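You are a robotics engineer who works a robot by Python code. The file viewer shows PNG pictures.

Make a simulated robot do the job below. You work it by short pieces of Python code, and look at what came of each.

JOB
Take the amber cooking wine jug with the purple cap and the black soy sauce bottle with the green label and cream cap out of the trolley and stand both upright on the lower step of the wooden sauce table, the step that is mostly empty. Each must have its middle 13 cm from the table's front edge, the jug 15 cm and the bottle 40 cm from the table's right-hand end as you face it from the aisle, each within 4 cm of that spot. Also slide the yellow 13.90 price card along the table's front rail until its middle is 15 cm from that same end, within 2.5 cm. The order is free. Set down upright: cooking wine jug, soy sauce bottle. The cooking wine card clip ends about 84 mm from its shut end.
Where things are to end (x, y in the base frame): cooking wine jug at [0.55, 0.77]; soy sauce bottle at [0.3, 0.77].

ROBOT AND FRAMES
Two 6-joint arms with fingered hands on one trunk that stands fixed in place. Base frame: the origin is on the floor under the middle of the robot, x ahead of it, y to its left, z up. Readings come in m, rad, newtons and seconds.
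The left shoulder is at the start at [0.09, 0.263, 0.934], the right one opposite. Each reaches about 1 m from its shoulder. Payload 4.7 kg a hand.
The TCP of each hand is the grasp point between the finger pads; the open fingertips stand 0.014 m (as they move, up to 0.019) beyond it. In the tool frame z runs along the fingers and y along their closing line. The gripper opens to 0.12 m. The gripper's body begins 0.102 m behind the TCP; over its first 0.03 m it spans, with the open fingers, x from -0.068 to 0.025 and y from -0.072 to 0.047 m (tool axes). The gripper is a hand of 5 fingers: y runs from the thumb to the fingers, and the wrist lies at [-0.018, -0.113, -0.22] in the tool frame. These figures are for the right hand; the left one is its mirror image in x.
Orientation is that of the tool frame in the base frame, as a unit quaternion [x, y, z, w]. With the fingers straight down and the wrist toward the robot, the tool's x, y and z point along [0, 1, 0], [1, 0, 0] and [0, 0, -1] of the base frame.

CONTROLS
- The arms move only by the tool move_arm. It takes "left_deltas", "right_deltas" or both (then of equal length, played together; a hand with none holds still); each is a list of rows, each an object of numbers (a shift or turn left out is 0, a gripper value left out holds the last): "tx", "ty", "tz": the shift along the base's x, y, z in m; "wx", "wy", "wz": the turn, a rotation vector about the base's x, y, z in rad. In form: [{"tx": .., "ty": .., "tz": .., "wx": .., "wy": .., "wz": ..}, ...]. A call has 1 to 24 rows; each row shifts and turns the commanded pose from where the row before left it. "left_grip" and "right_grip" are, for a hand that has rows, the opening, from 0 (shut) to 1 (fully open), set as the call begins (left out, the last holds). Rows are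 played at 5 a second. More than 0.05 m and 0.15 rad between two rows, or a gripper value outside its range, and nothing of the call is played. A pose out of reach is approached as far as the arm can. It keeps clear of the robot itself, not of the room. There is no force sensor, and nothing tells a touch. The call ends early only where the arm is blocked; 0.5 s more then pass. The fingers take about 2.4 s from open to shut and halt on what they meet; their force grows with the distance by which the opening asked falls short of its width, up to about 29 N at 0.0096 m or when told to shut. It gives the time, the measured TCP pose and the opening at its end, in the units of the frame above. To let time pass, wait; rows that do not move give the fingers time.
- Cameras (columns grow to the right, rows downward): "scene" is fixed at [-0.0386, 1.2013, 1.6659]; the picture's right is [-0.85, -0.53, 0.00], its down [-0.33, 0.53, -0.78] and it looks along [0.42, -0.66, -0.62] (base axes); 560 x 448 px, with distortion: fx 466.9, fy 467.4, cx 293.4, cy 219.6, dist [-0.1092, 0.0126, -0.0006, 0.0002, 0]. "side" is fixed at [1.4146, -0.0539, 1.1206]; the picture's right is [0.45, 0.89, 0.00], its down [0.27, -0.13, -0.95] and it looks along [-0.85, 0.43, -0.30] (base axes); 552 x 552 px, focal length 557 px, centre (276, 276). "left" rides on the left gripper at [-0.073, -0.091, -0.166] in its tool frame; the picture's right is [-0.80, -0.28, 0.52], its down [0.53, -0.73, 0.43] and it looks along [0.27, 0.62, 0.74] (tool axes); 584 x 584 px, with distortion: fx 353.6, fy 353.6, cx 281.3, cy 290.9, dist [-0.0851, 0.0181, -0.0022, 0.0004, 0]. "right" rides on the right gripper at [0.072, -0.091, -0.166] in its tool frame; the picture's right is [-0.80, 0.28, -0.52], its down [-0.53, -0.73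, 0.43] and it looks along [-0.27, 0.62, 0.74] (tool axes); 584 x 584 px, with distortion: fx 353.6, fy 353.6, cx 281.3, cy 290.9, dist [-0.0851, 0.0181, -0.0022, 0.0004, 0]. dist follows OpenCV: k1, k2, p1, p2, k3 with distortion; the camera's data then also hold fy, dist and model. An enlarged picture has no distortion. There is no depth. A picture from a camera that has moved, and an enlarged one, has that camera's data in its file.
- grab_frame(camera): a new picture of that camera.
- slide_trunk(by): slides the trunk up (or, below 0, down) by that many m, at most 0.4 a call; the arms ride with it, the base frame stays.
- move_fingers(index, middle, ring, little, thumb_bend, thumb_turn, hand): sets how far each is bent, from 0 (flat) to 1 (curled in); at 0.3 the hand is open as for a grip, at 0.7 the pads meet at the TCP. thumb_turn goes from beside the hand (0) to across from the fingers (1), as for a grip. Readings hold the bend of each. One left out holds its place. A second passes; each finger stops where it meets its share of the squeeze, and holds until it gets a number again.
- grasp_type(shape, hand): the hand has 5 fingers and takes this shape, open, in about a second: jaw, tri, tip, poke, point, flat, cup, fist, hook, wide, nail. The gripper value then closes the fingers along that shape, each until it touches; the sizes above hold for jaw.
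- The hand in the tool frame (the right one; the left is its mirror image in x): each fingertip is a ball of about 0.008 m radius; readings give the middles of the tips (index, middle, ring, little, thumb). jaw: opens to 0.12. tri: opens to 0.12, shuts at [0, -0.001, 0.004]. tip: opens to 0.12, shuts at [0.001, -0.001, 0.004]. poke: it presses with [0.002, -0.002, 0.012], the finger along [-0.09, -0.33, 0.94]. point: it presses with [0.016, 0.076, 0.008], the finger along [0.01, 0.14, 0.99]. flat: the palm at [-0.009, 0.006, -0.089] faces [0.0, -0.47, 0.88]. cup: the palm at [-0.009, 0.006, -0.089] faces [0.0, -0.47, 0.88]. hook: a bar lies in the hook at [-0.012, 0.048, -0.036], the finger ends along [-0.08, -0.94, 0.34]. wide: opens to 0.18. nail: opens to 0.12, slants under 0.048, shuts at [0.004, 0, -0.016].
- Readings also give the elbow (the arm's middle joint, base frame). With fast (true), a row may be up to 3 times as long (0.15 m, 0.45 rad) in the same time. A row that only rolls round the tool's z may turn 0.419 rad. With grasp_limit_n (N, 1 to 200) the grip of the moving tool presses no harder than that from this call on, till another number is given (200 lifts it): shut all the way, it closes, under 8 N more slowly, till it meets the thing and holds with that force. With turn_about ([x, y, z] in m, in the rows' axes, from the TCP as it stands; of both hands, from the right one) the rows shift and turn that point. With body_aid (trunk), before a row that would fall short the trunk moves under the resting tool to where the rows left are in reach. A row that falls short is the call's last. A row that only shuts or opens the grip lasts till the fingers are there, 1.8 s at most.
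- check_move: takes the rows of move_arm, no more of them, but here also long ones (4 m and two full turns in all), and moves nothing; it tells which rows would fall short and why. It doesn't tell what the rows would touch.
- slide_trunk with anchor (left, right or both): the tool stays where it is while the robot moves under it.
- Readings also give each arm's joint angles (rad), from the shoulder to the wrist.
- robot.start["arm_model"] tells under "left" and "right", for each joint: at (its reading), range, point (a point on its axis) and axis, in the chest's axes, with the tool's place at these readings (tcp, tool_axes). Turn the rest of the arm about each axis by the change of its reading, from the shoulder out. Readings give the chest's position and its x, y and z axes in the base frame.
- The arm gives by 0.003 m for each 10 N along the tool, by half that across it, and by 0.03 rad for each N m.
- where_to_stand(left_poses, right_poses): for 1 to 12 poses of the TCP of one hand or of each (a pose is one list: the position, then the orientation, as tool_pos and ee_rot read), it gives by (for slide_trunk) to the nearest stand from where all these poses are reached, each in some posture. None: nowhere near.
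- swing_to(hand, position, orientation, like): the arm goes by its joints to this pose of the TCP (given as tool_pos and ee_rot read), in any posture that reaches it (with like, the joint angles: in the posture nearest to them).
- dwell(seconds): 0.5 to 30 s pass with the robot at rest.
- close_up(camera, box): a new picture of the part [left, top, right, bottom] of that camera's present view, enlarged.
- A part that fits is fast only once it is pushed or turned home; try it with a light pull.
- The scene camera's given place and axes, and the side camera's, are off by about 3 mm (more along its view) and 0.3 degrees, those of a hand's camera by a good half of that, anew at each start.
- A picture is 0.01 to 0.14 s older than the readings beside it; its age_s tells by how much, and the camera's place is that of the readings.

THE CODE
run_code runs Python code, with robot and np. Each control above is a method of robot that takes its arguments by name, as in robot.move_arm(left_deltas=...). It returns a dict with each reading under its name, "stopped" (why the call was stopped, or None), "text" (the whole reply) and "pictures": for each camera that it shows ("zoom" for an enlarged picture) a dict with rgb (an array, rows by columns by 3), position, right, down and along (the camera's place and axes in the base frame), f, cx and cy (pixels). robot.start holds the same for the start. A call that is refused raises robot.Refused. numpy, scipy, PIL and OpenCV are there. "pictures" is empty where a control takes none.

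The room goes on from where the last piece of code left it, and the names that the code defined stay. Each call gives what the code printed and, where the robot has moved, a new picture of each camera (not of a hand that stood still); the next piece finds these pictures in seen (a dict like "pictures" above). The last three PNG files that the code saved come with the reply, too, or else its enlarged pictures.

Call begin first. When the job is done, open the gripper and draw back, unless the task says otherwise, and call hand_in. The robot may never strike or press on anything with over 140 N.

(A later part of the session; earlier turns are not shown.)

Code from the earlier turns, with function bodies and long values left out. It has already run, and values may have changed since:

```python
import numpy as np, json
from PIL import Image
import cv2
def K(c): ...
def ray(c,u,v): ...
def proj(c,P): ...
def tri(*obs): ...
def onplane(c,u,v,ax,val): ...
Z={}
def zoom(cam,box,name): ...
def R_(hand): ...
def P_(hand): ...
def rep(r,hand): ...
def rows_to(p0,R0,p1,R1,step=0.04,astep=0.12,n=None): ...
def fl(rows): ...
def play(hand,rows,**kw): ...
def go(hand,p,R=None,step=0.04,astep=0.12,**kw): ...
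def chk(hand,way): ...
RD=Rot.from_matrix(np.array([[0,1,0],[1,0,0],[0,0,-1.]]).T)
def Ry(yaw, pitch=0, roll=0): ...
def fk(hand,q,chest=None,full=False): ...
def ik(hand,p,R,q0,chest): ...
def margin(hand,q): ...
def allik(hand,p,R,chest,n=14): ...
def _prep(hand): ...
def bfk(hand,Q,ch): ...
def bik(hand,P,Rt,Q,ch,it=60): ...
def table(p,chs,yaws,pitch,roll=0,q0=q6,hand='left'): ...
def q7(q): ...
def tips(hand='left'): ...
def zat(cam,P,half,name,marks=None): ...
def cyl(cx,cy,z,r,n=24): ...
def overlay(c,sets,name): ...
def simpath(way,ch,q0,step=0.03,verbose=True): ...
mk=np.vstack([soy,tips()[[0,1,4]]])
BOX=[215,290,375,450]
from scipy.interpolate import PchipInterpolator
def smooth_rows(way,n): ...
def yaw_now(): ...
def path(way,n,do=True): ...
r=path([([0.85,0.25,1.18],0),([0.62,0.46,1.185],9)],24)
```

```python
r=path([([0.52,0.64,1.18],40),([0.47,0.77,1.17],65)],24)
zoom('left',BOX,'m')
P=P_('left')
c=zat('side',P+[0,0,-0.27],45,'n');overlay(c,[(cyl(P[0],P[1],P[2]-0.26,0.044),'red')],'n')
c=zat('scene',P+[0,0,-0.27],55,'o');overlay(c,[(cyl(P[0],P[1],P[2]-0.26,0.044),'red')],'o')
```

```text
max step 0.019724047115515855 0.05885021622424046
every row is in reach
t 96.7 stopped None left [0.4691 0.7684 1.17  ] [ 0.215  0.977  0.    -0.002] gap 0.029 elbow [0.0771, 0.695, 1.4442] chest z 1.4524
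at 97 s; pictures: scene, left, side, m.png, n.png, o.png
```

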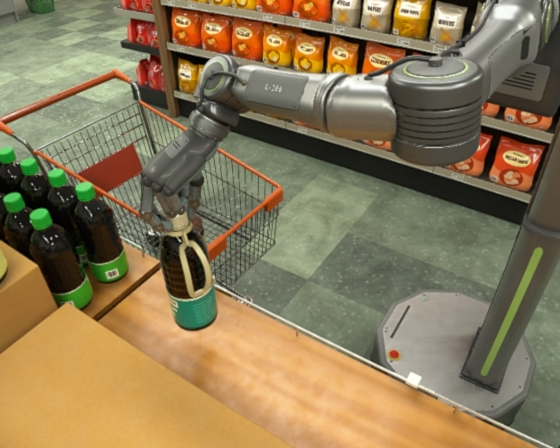

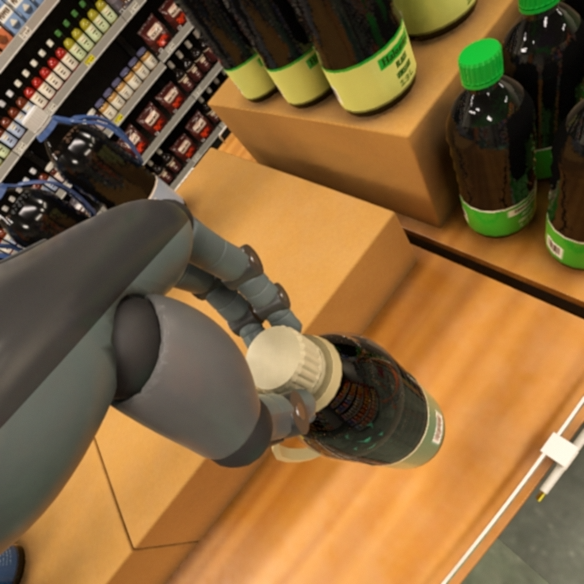

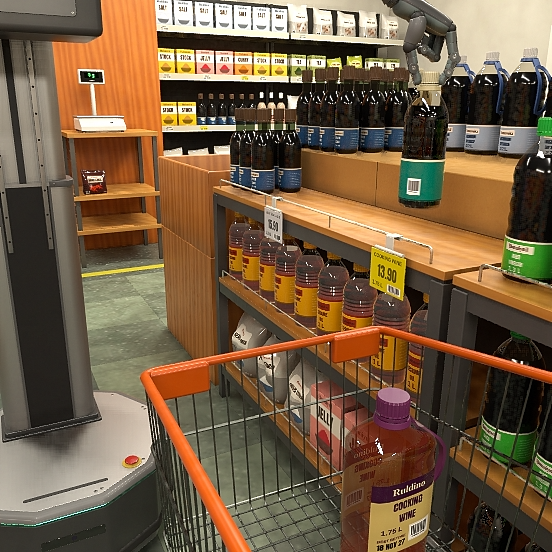

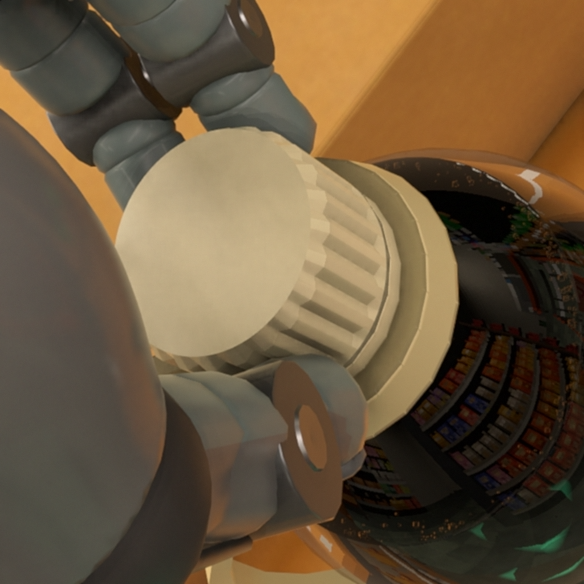

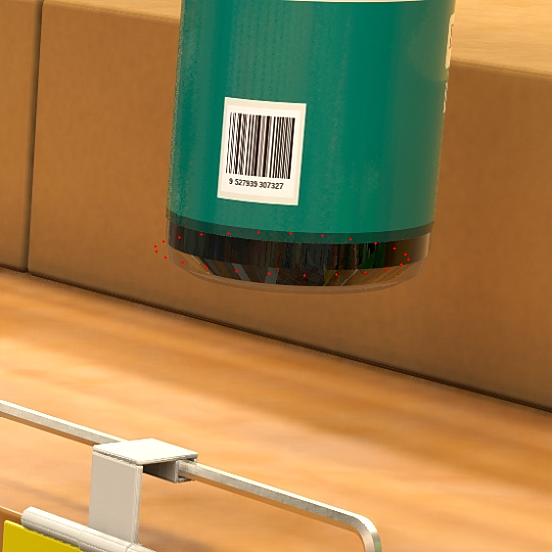

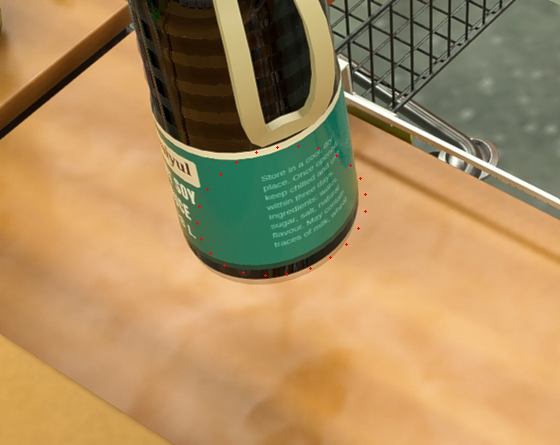

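```python
r=path([([0.45,0.77,1.125],72),([0.38,0.77,1.118],92),([0.33,0.77,1.116],108),([0.30,0.77,1.115],119)],24)
r=robot.dwell(seconds=0.8);rep(r,'left');print(r['left_joint angles'])
zoom('left',BOX,'m')
P=P_('left')
c=zat('side',P+[0,0,-0.22],70,'n');overlay(c,[(cyl(0.3,0.7745,0.8325,0.04),'red')],'n')
c=zat('scene',P+[0,0,-0.22],75,'o');overlay(c,[(cyl(0.3,0.7745,0.8325,0.04),'red')],'o')
```

```text
max step 0.012399095555791396 0.06002245293869998
every row is in reach
t 102.0 stopped None left [0.3    0.7707 1.1144] [-0.249  0.969 -0.001 -0.005] gap 0.0269 elbow [0.0476, 0.6916, 1.4916] chest z 1.4523
t 102.8 stopped None left [0.2995 0.7708 1.1144] [-0.249  0.969  0.    -0.006] gap 0.0267 elbow [0.0476, 0.6916, 1.4916] chest z 1.4523
[-0.489, 1.67, 0.0, 1.92, 1.065, -1.566, 2.424]
at 103 s; pictures: scene, left, side, m.png, n.png, o.png
```

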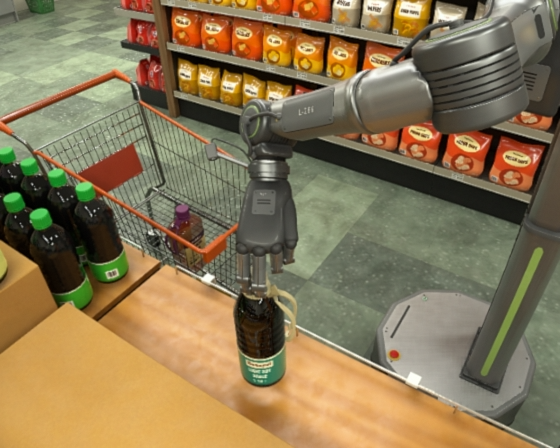

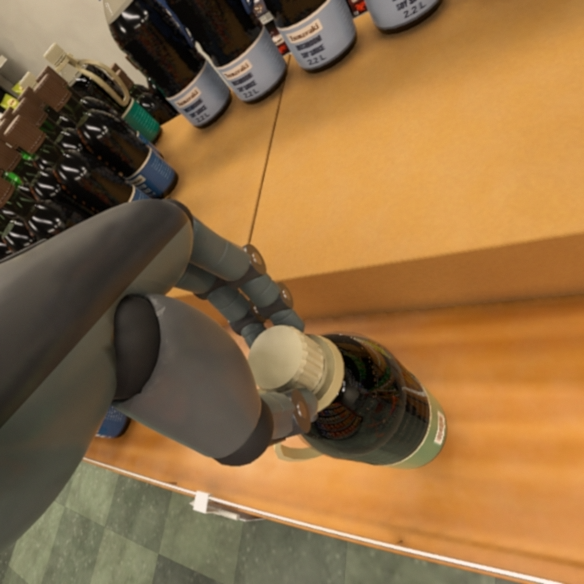

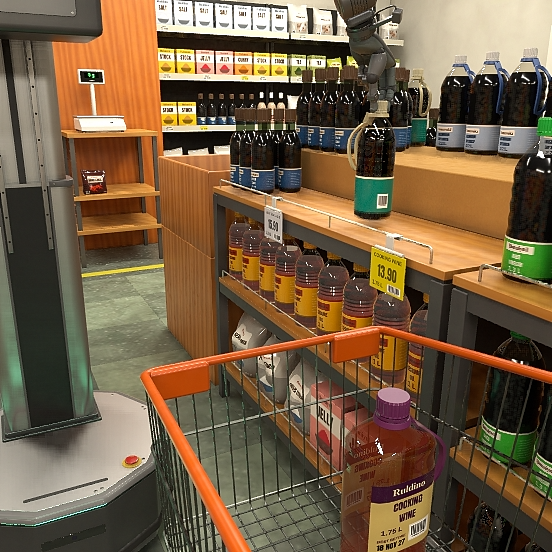

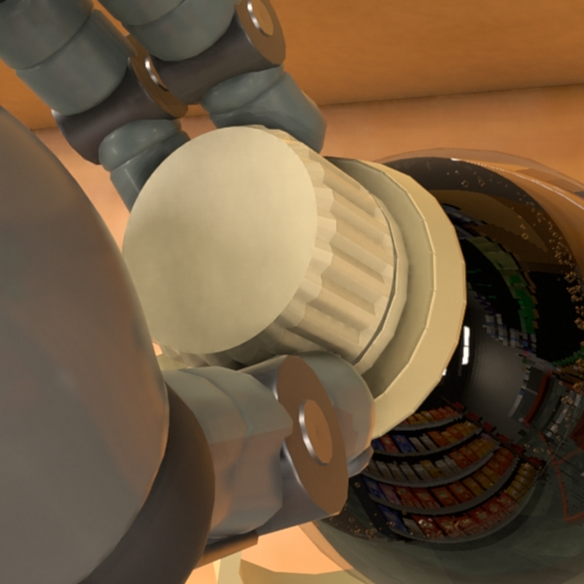

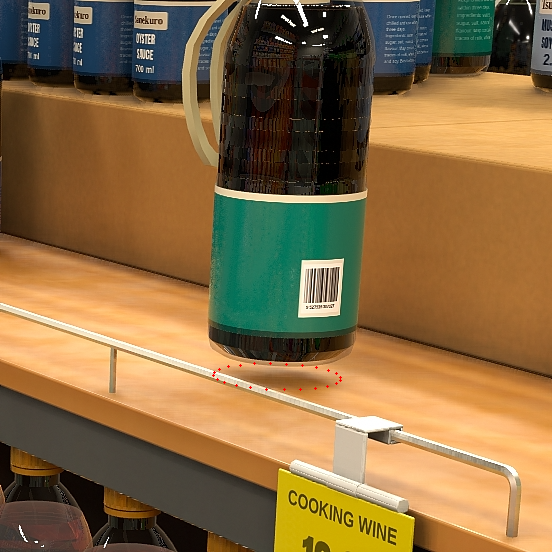

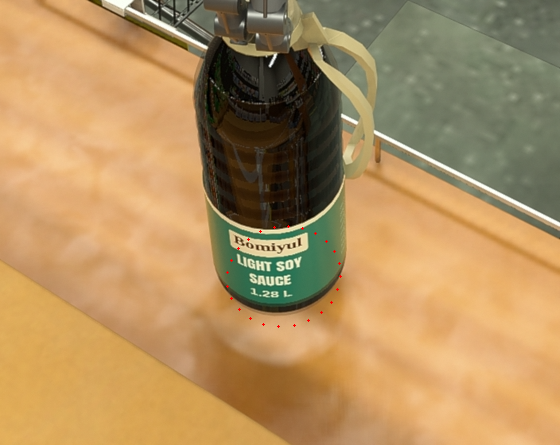

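```python
r=play('left',[dict(tz=-0.002,tx=-0.0002)]*6+[dict(tz=-0.001)]*5)
r=robot.dwell(seconds=0.5);rep(r,'left')
zoom('left',BOX,'m')
c=zat('side',[0.3,0.7745,0.85],45,'n');overlay(c,[(cyl(0.3,0.7745,0.8325,0.04),'red')],'n')
c=zat('scene',[0.3,0.7745,0.85],45,'o');overlay(c,[(cyl(0.3,0.7745,0.8325,0.04),'red')],'o')
```

```text
t 105.1 stopped None left [0.2979 0.7706 1.1002] [-0.249  0.968  0.001 -0.005] gap 0.0266 elbow [0.0393, 0.6924, 1.4582] chest z 1.4531
t 105.6 stopped None left [0.2979 0.7706 1.1001] [-0.249  0.968  0.001 -0.005] gap 0.0267 elbow [0.0393, 0.6924, 1.4582] chest z 1.453
at 106 s; pictures: scene, left, side, m.png, n.png, o.png
```

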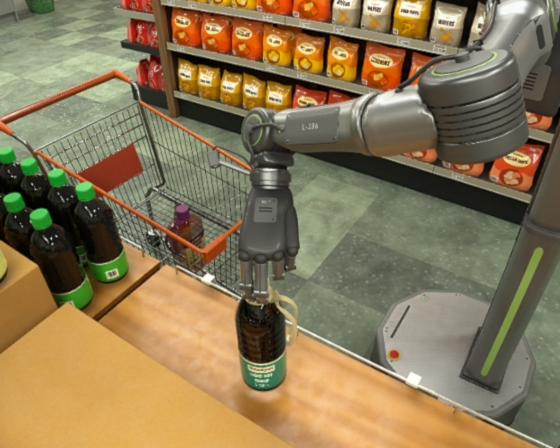

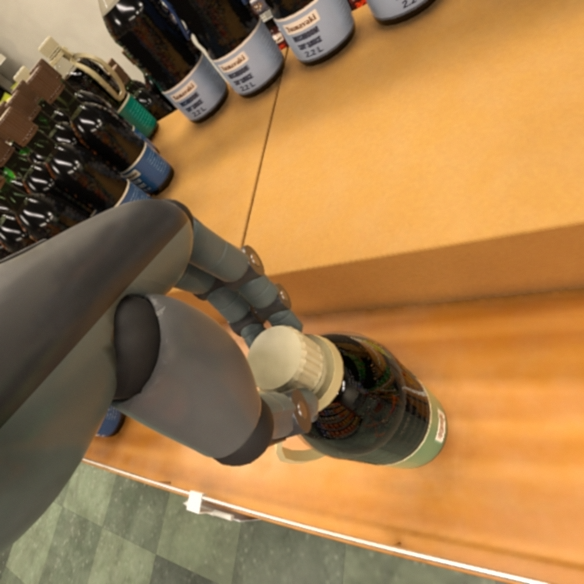

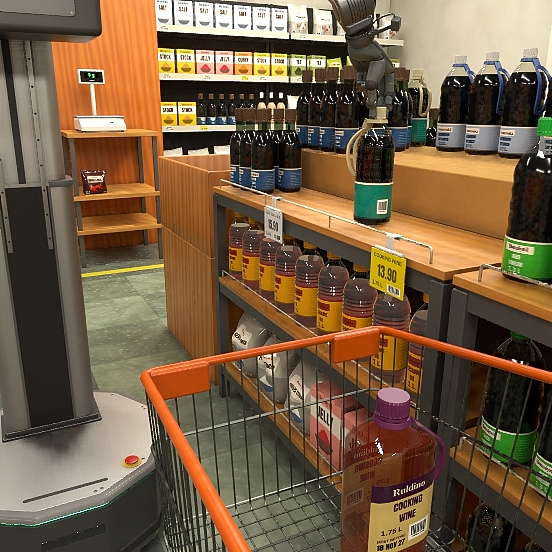

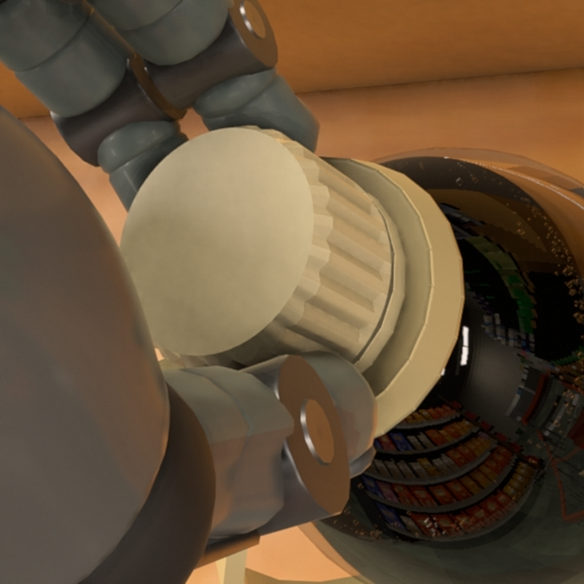

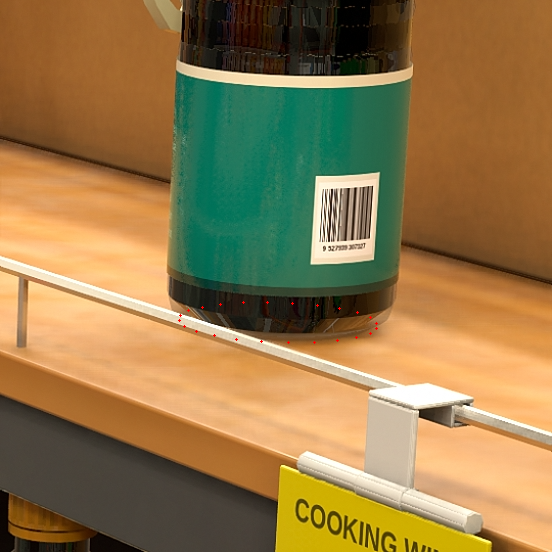

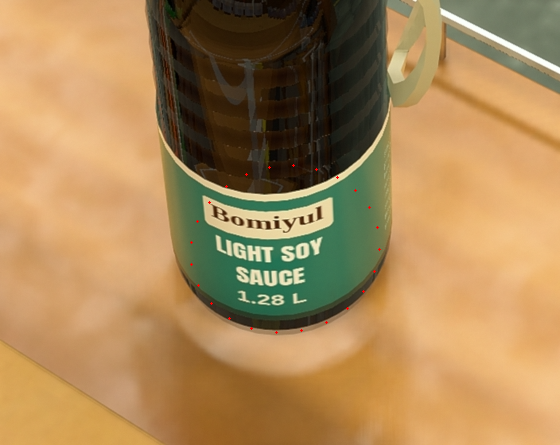

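```python
def shift(a,b,box):
    A=cv2.cvtColor(a['rgb'],cv2.COLOR_RGB2GRAY).astype(np.float32);B=cv2.cvtColor(b['rgb'],cv2.COLOR_RGB2GRAY).astype(np.float32)
    l,t,r_,bt=box;res=cv2.matchTemplate(B,A[t:bt,l:r_],cv2.TM_CCOEFF_NORMED);_,mx,_,loc=cv2.minMaxLoc(res);return loc[0]-l,loc[1]-t,round(mx,3)
a=Z['n']
r=play('left',[dict(tz=-0.001)]*2+[{}]*2)
b=zat('side',[0.3,0.7745,0.85],45,'m');print(shift(a,b,(300,165,390,275)),'px, 0.4 mm each')
```

```text
t 106.5 stopped None left [0.2981 0.7702 1.0996] [-0.249  0.968  0.001 -0.004] gap 0.0262 elbow [0.0382, 0.694, 1.4569] chest z 1.4533
(-3, 0, 0.883) px, 0.4 mm each
at 107 s; pictures: scene, side, m.png
```

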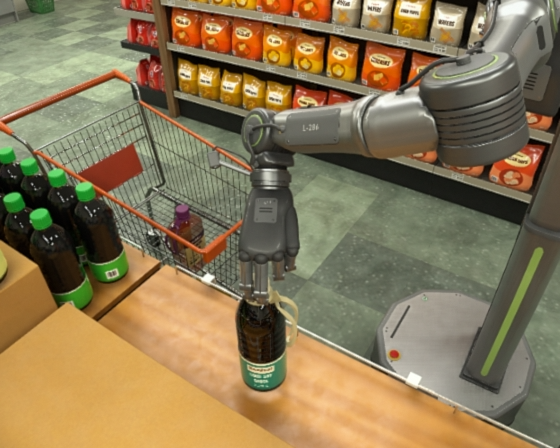

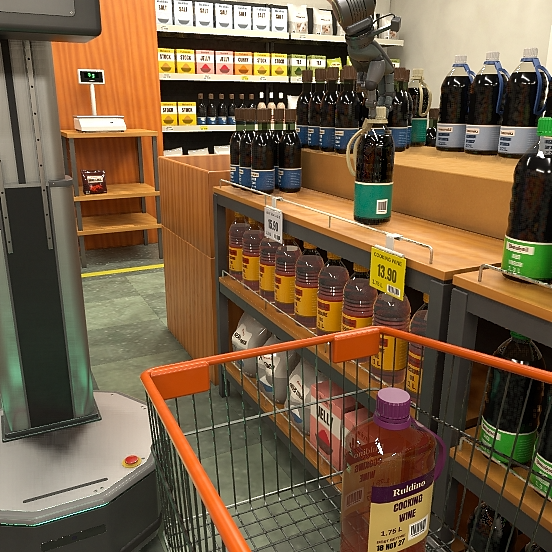

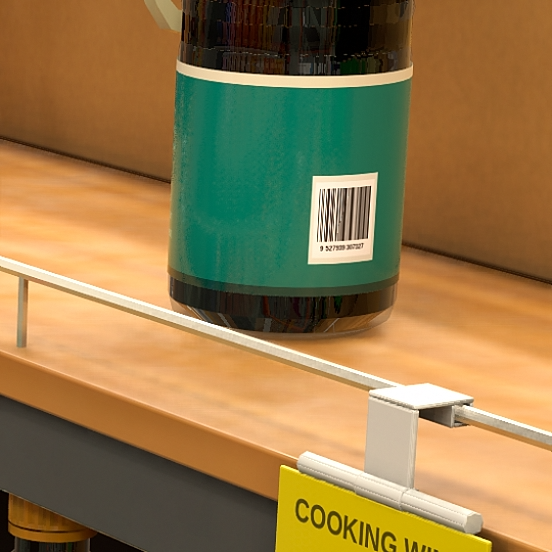

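```python
r=robot.move_arm(left_deltas=[{}],left_grip=0.36);rep(r,'left')
r=robot.move_arm(left_deltas=[{}],left_grip=0.8);rep(r,'left')
zoom('left',BOX,'m')
r=path([([0.302,0.771,1.122],121),([0.32,0.776,1.138],119),([0.36,0.785,1.155],106)],12)
zat('side',[0.3,0.77,1.1],70,'n')
```

```text
t 108.9 stopped None left [0.2979 0.7709 1.0957] [-0.248  0.969  0.001 -0.004] gap 0.0456 elbow [0.035, 0.6943, 1.4454] chest z 1.4532
t 110.3 stopped None left [0.298  0.7708 1.0956] [-0.248  0.969  0.001 -0.004] gap 0.0943 elbow [0.035, 0.6943, 1.4454] chest z 1.4532
max step 0.012432226408059579 0.04927522041902086
every row is in reach
t 113.2 stopped None left [0.3602 0.7836 1.1536] [-0.141  0.99   0.002 -0.005] gap 0.0944 elbow [0.0642, 0.6924, 1.4809] chest z 1.4529
at 113 s; pictures: scene, left, side, m.png, n.png
```

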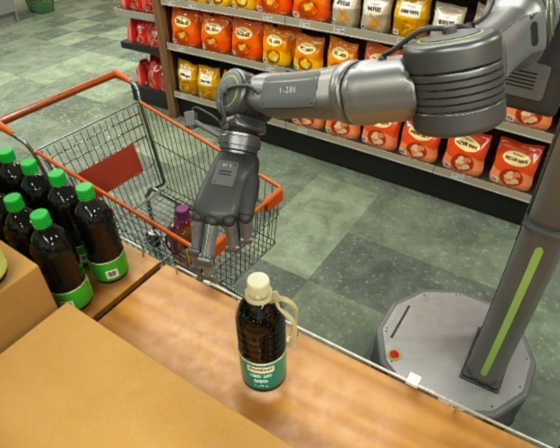

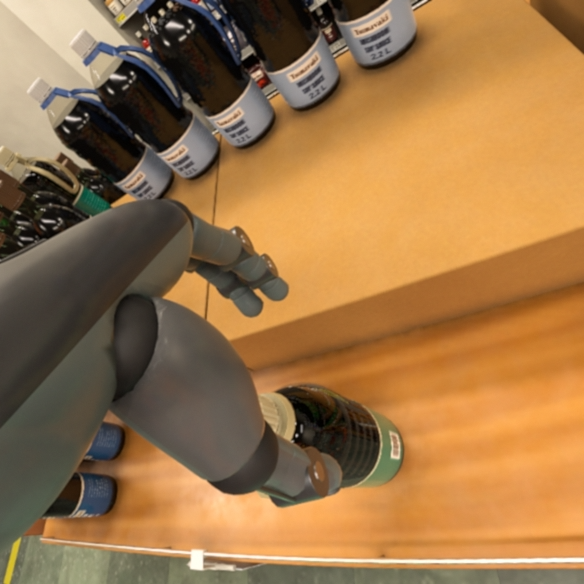

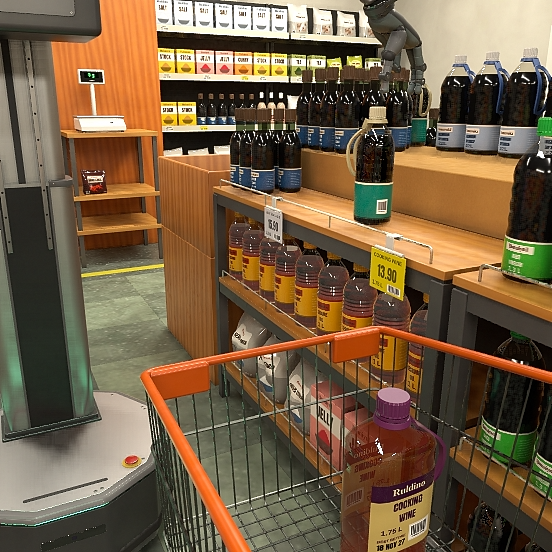

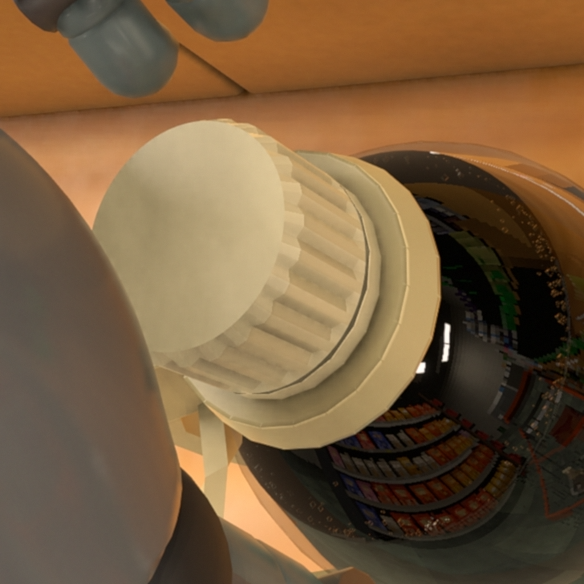

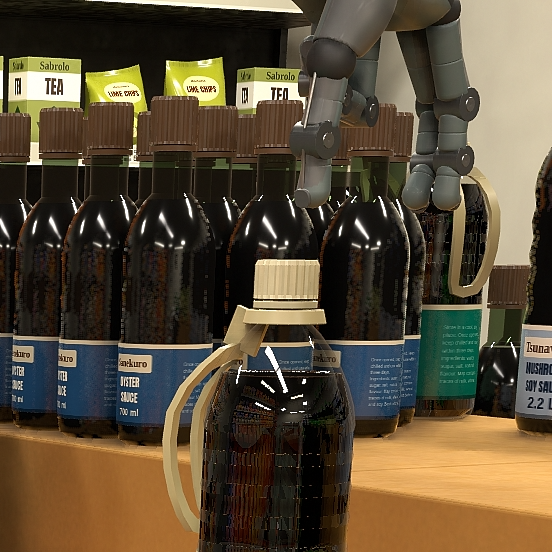

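```python
r=path([([0.47,0.75,1.18],65),([0.55,0.58,1.18],28),([0.66,0.45,1.18],4)],20)
r=go('left',[0.907,0.370,1.185],RD,step=0.025,left_grip=0.7)
print(r['left_joint angles'])
r=robot.slide_trunk(by=-0.365);rep(r,'left')
jug=np.array([0.9075,0.3705,0.7585])
mk=np.vstack([jug,tips()[[0,1,4]]])
zat('left',jug+[0,0,0.02],110,'m',mk);zat('side',jug+[0,0,0.03],80,'n',mk);zat('scene',jug+[0,0,0.03],45,'o',mk)
```

```text
max step 0.03780898666098439 0.15374774135289782
every row is in reach
Traceback (most recent call last):
  File "code32", line 2, in <module>
    r=path([([0.47,0.75,1.18],65),([0.55,0.58,1.18],28),([0.66,0.45,1.18],4)],20)
  File "code26", line 16, in path
    if do and c['text'].startswith('every row is in reach'): return play('left',rows)
                                                                    ~~~~^^^^^^^^^^^^^
  File "code5", line 27, in play
    r=robot.move_arm(**{hand+'_deltas':rows[i:i+24]},**kw);rep(r,hand)
Refused: row 6 steps farther than a row can; nothing moved
at 113 s; pictures: scene, side
```

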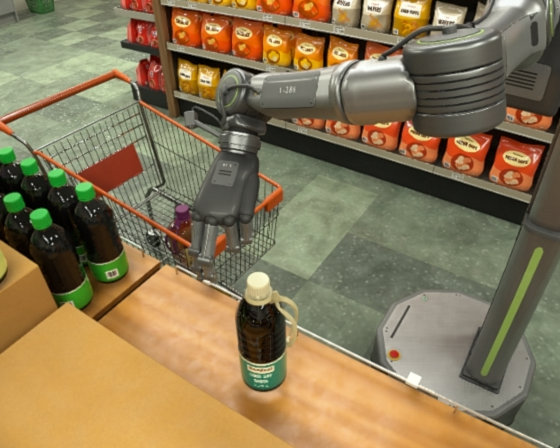

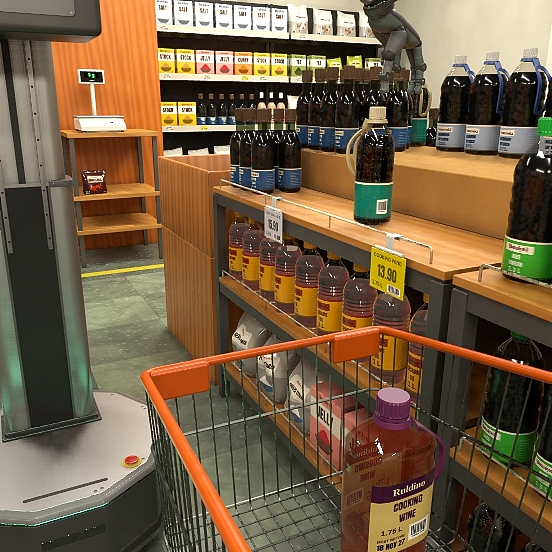

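```python
r=path([([0.47,0.75,1.18],65),([0.55,0.58,1.18],28),([0.66,0.45,1.18],4)],24)
assert r is not None and not r['stopped']
r=go('left',[0.907,0.370,1.185],RD,step=0.025,left_grip=0.7)
print(r['left_joint angles'])
assert np.linalg.norm(P_('left')-[0.907,0.37,1.185])<0.01
r=robot.slide_trunk(by=-0.365);rep(r,'left')
jug=np.array([0.9075,0.3705,0.7585])
mk=np.vstack([jug,tips()[[0,1,4]]])
zat('left',jug+[0,0,0.02],110,'m',mk);zat('side',jug+[0,0,0.03],80,'n',mk);zat('scene',jug+[0,0,0.03],45,'o',mk)
```

```text
max step 0.03187968166772354 0.1274221809510584
every row is in reach
t 119.1 stopped None left [0.6618 0.4497 1.1815] [ 0.68   0.733  0.003 -0.005] gap 0.0944 elbow [0.2927, 0.5522, 1.2134] chest z 1.4537
t 122.0 stopped None left [0.9066 0.3713 1.1856] [ 0.708  0.706 -0.001  0.001] gap 0.0819 elbow [0.4713, 0.382, 1.3122] chest z 1.4531
[1.056, 0.457, 0.0, 0.892, 0.398, -1.314, 0.012]
t 127.4 stopped None left [0.9067 0.3724 0.8197] [0.708 0.706 0.001 0.002] gap 0.0819 elbow [0.4704, 0.3761, 0.9527] chest z 1.0931
at 127 s; pictures: scene, right, left, side, m.png, n.png, o.png
```

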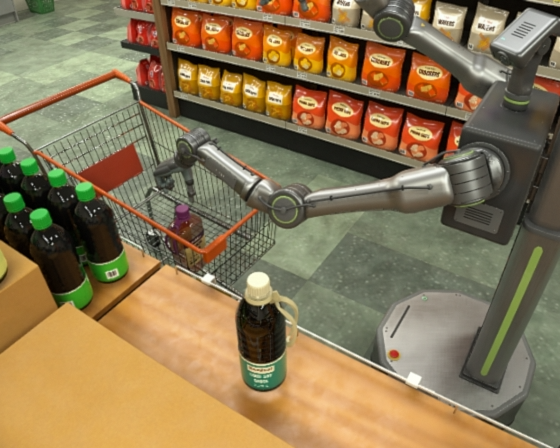

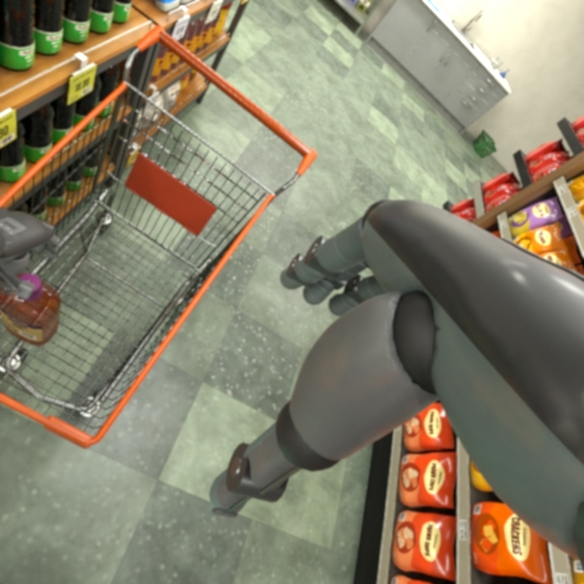

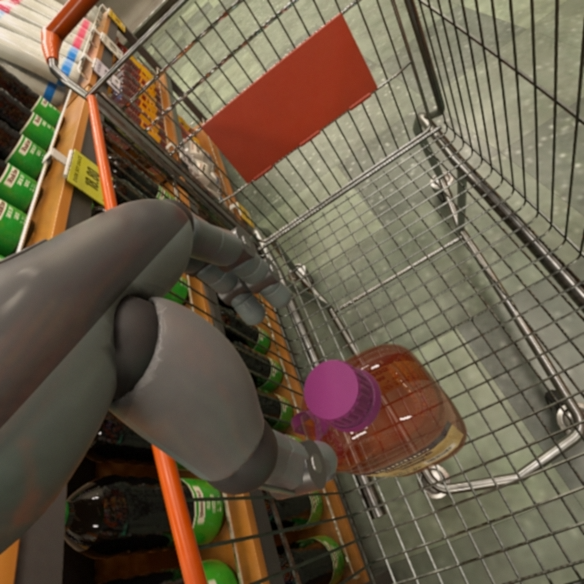

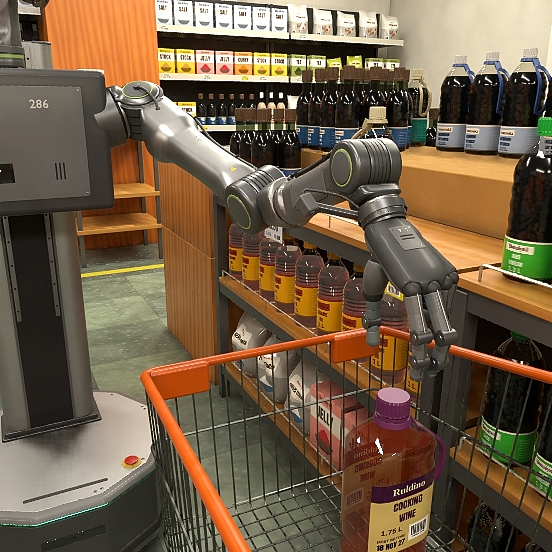

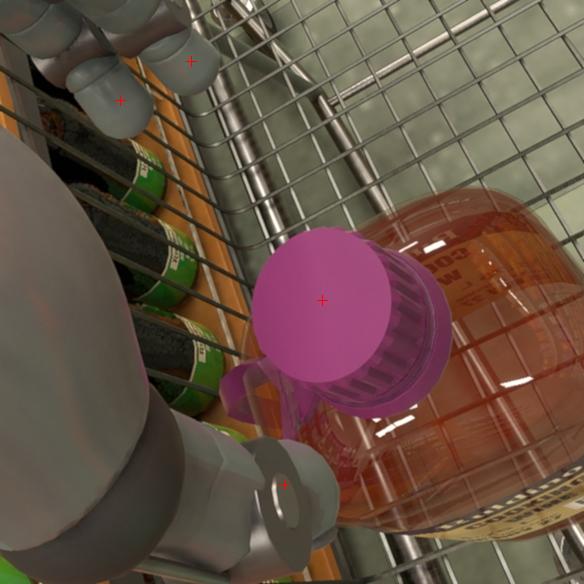

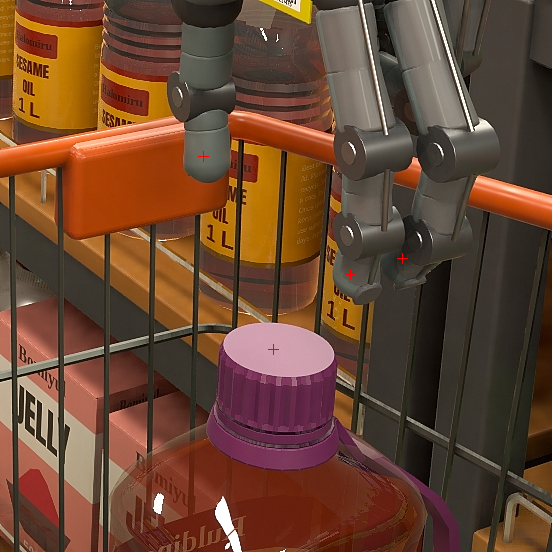

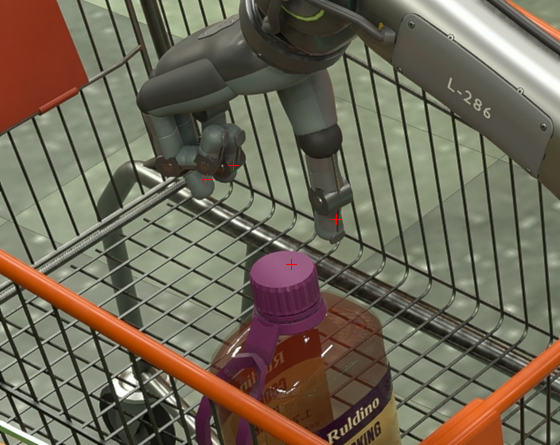

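```python
print(tri((Z['m'],322,305),(Z['n'],278,349)),tri((Z['m'],322,305),(Z['p'],131,283)) if False else '')
r=robot.slide_trunk(by=-0.03);rep(r,'left')
r=go('left',[0.906,0.3712,0.775],RD,step=0.008,left_grip=0.58)
zoom('left',BOX,'m');print(onplane(Z['m'],292,292,2,0.7595))
r=go('left',[0.906,0.3712,0.745],RD,step=0.006)
zoom('left',BOX,'n');print(tips()[[0,1,4]])
zat('side',jug+[0,0,-0.015],60,'o')
```

```text
(array([0.9072, 0.3721, 0.7576]), [0.0008, 0.0008]) 
t 128.7 stopped None left [0.9071 0.372  0.79  ] [0.708 0.706 0.001 0.002] gap 0.0819 elbow [0.4698, 0.3807, 0.9201] chest z 1.06
t 129.7 stopped None left [0.9054 0.3709 0.7735] [0.708 0.706 0.001 0.002] gap 0.0692 elbow [0.4709, 0.3781, 0.91] chest z 1.06
[0.9065 0.3733 0.7595]
t 131.3 stopped None left [0.9067 0.3714 0.7455] [ 0.708  0.706 -0.004  0.001] gap 0.0694 elbow [0.4676, 0.3738, 0.9042] chest z 1.06
[[0.95   0.3618 0.7405]
 [0.9506 0.381  0.7412]
 [0.8631 0.3716 0.7429]]
at 131 s; pictures: scene, right, left, side, m.png, n.png, o.png
```

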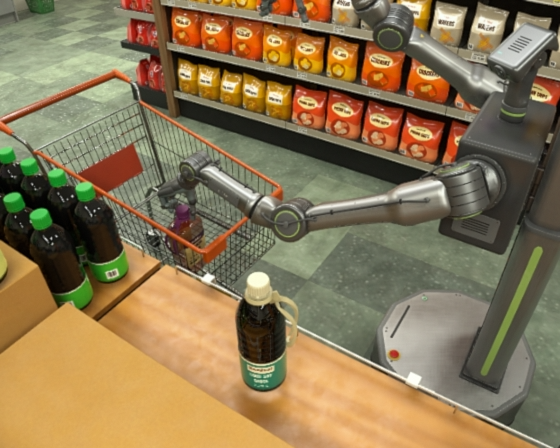

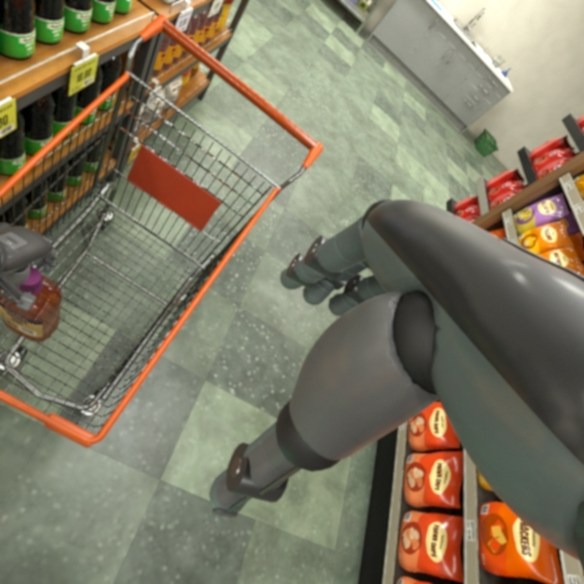

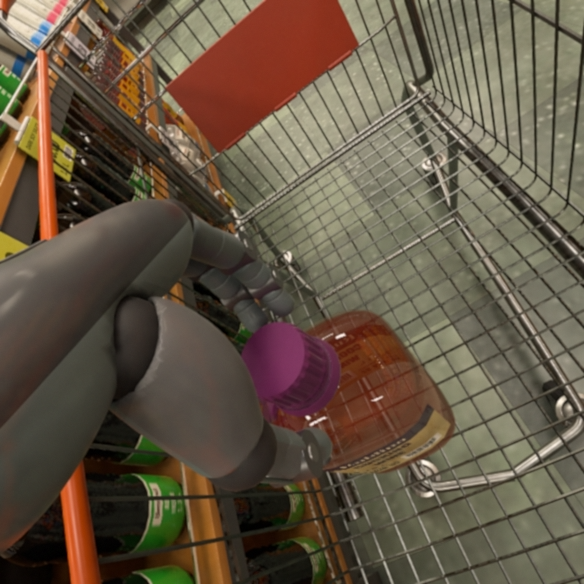

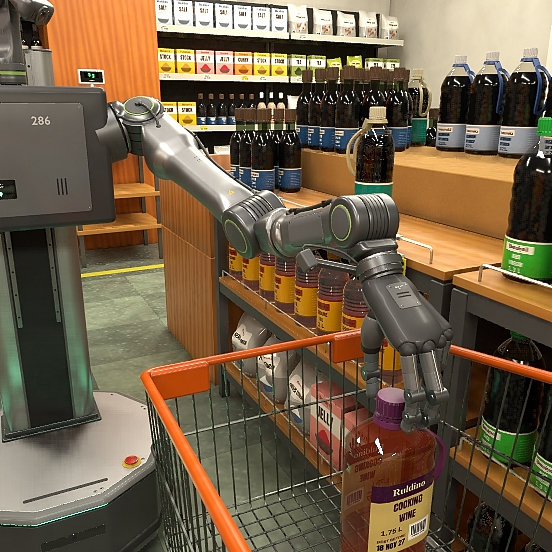

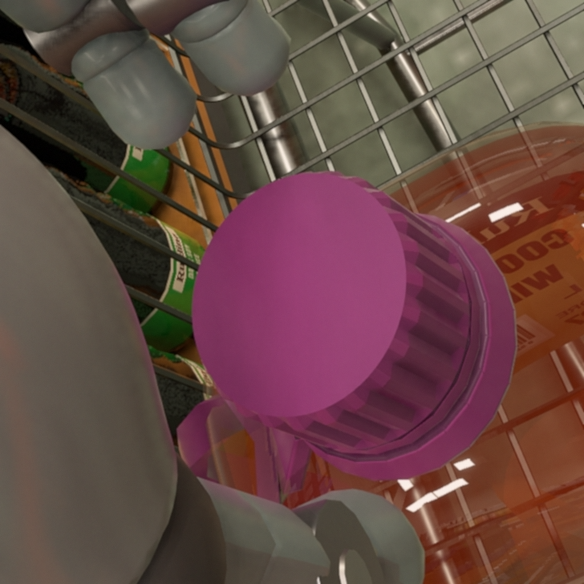

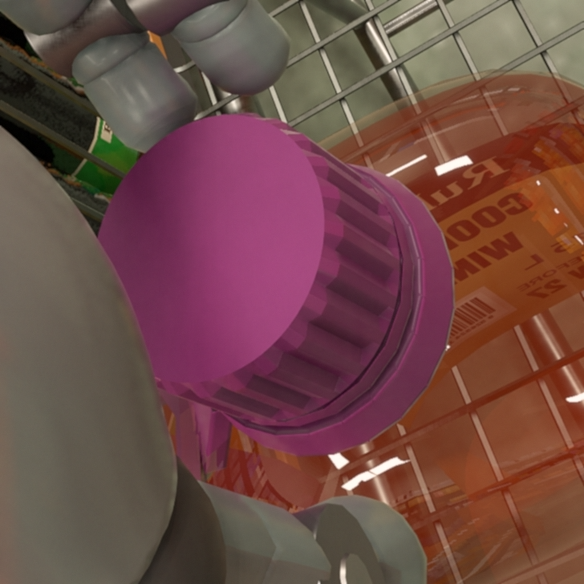

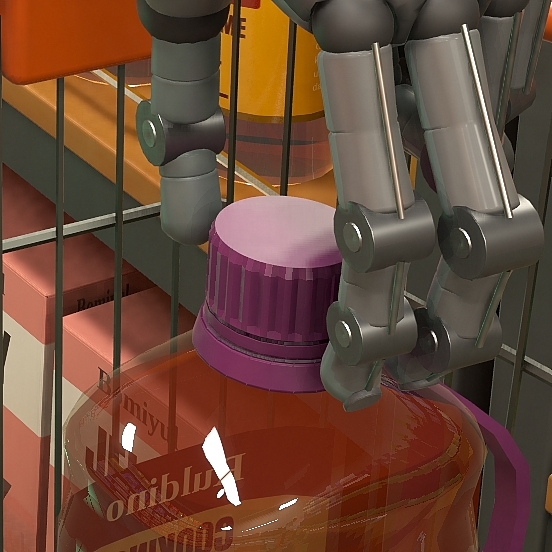

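```python
r=robot.move_arm(left_deltas=[{}],left_grip=0.0);rep(r,'left')
r=robot.dwell(seconds=0.8);rep(r,'left');print(r['left_fingertips'],r['left_bend'])
jug_pick=P_('left').copy()
zoom('left',BOX,'m')
r=play('left',[dict(tz=0.002)]*10);print(r['left_fingertips'])
zoom('left',BOX,'n')
r=robot.dwell(seconds=4);rep(r,'left');print(r['left_fingertips'])
zoom('left',BOX,'o')
```

```text
t 134.3 stopped None left [0.9061 0.3723 0.7454] [ 0.708  0.706 -0.004  0.001] gap 0.0326 elbow [0.4676, 0.3738, 0.9042] chest z 1.0599
t 135.1 stopped None left [0.906  0.3722 0.7454] [ 0.708  0.706 -0.004  0.001] gap 0.0326 elbow [0.4676, 0.3738, 0.9042] chest z 1.06
[[-0.0111, 0.0269, 0.0056], [0.0109, 0.0257, 0.0047], [0.0305, -0.0045, -0.0777], [0.0444, -0.0079, -0.0841], [-0.0007, -0.0265, 0.0028]] [0.58, 0.59, 1.0, 1.0, 0.58, 1.0]
t 138.3 stopped None left [0.9046 0.3713 0.7661] [ 0.707  0.707 -0.005  0.   ] gap 0.0311 elbow [0.467, 0.3796, 0.9105] chest z 1.0603
[[-0.0111, 0.0269, 0.0056], [0.0109, 0.0257, 0.0047], [0.0296, -0.0052, -0.0772], [0.0444, -0.0079, -0.0841], [-0.0007, -0.0265, 0.0028]]
t 142.3 stopped None left [0.9046 0.3714 0.7659] [ 0.707  0.707 -0.005  0.   ] gap 0.0311 elbow [0.467, 0.3796, 0.9105] chest z 1.0603
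[[-0.0111, 0.0269, 0.0056], [0.0109, 0.0257, 0.0047], [0.0296, -0.0052, -0.0772], [0.0444, -0.0079, -0.0841], [-0.0007, -0.0265, 0.0028]]
at 142 s; pictures: scene, left, side, m.png, n.png, o.png
```

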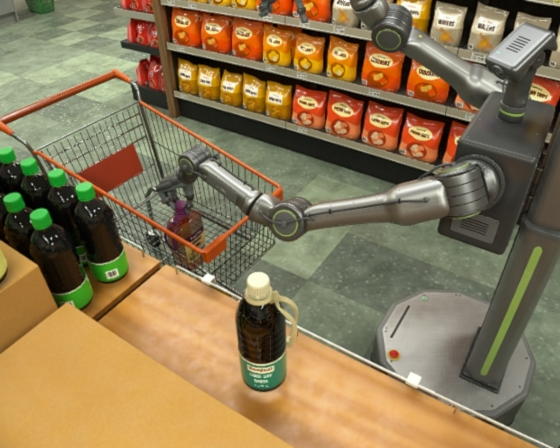

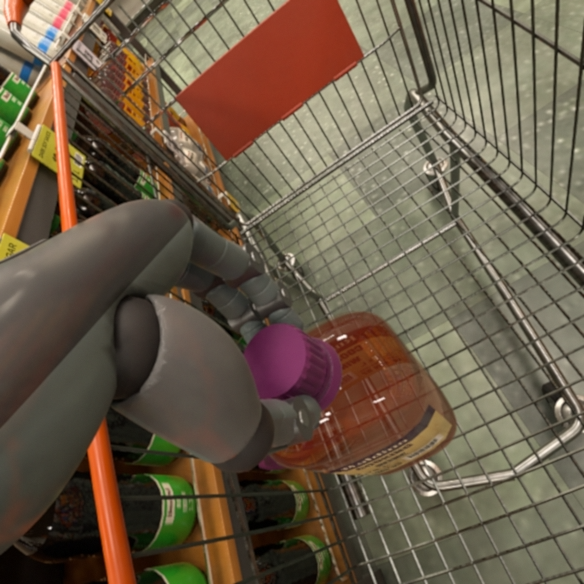

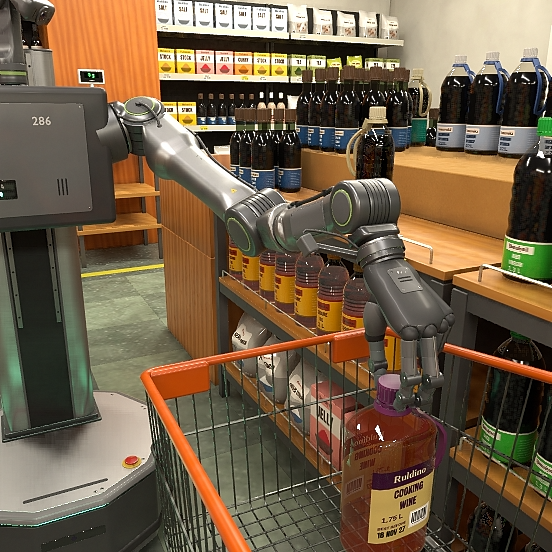

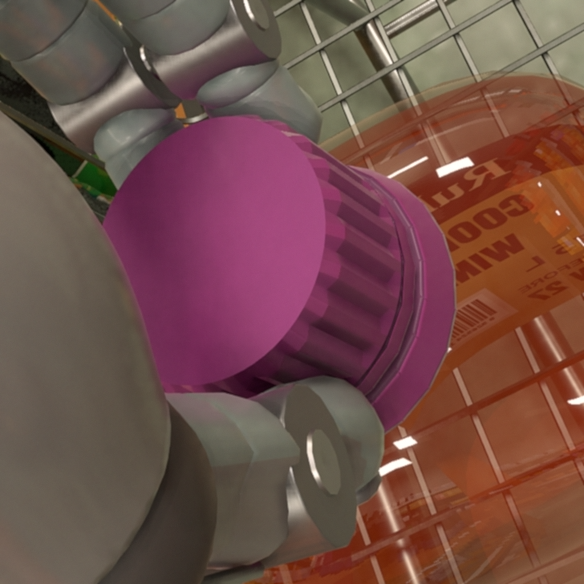

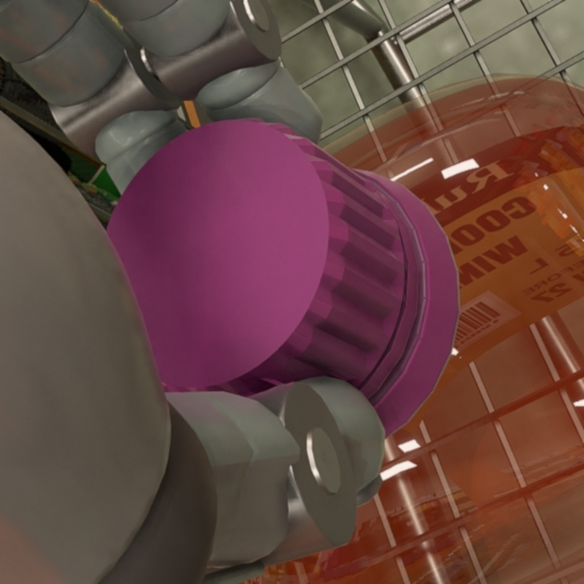

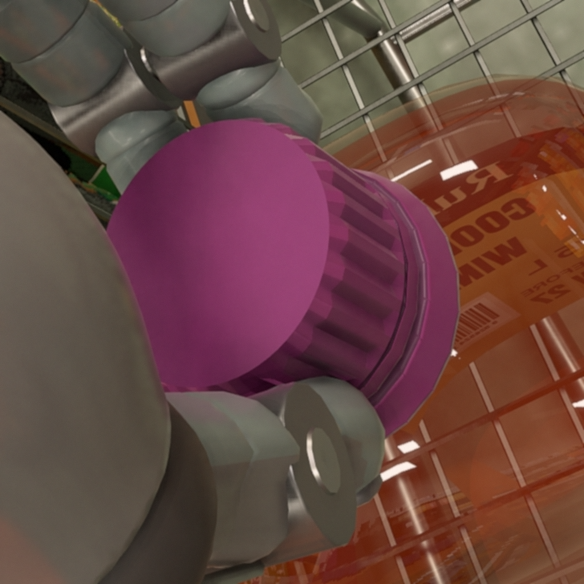

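```python
r=robot.slide_trunk(by=0.10);rep(r,'left')
zoom('left',BOX,'m')
r=robot.slide_trunk(by=0.285);rep(r,'left');print(r['trunk travel left (down, up)'])
zoom('left',BOX,'n')
P=P_('left')
c=zat('side',P+[0,0,-0.13],150,'o');overlay(c,[(cyl(P[0],P[1],P[2]-0.25,0.045),'red')],'o')
```

```text
t 144.2 stopped None left [0.9053 0.3718 0.8644] [ 0.707  0.707 -0.005  0.   ] gap 0.0311 elbow [0.4676, 0.3768, 1.0084] chest z 1.1595
t 148.6 stopped None left [0.9062 0.373  1.1498] [ 0.707  0.707 -0.005  0.   ] gap 0.0311 elbow [0.4686, 0.3806, 1.2909] chest z 1.4418
[-0.922, 0.018]
at 149 s; pictures: scene, right, left, side, m.png, n.png, o.png
```

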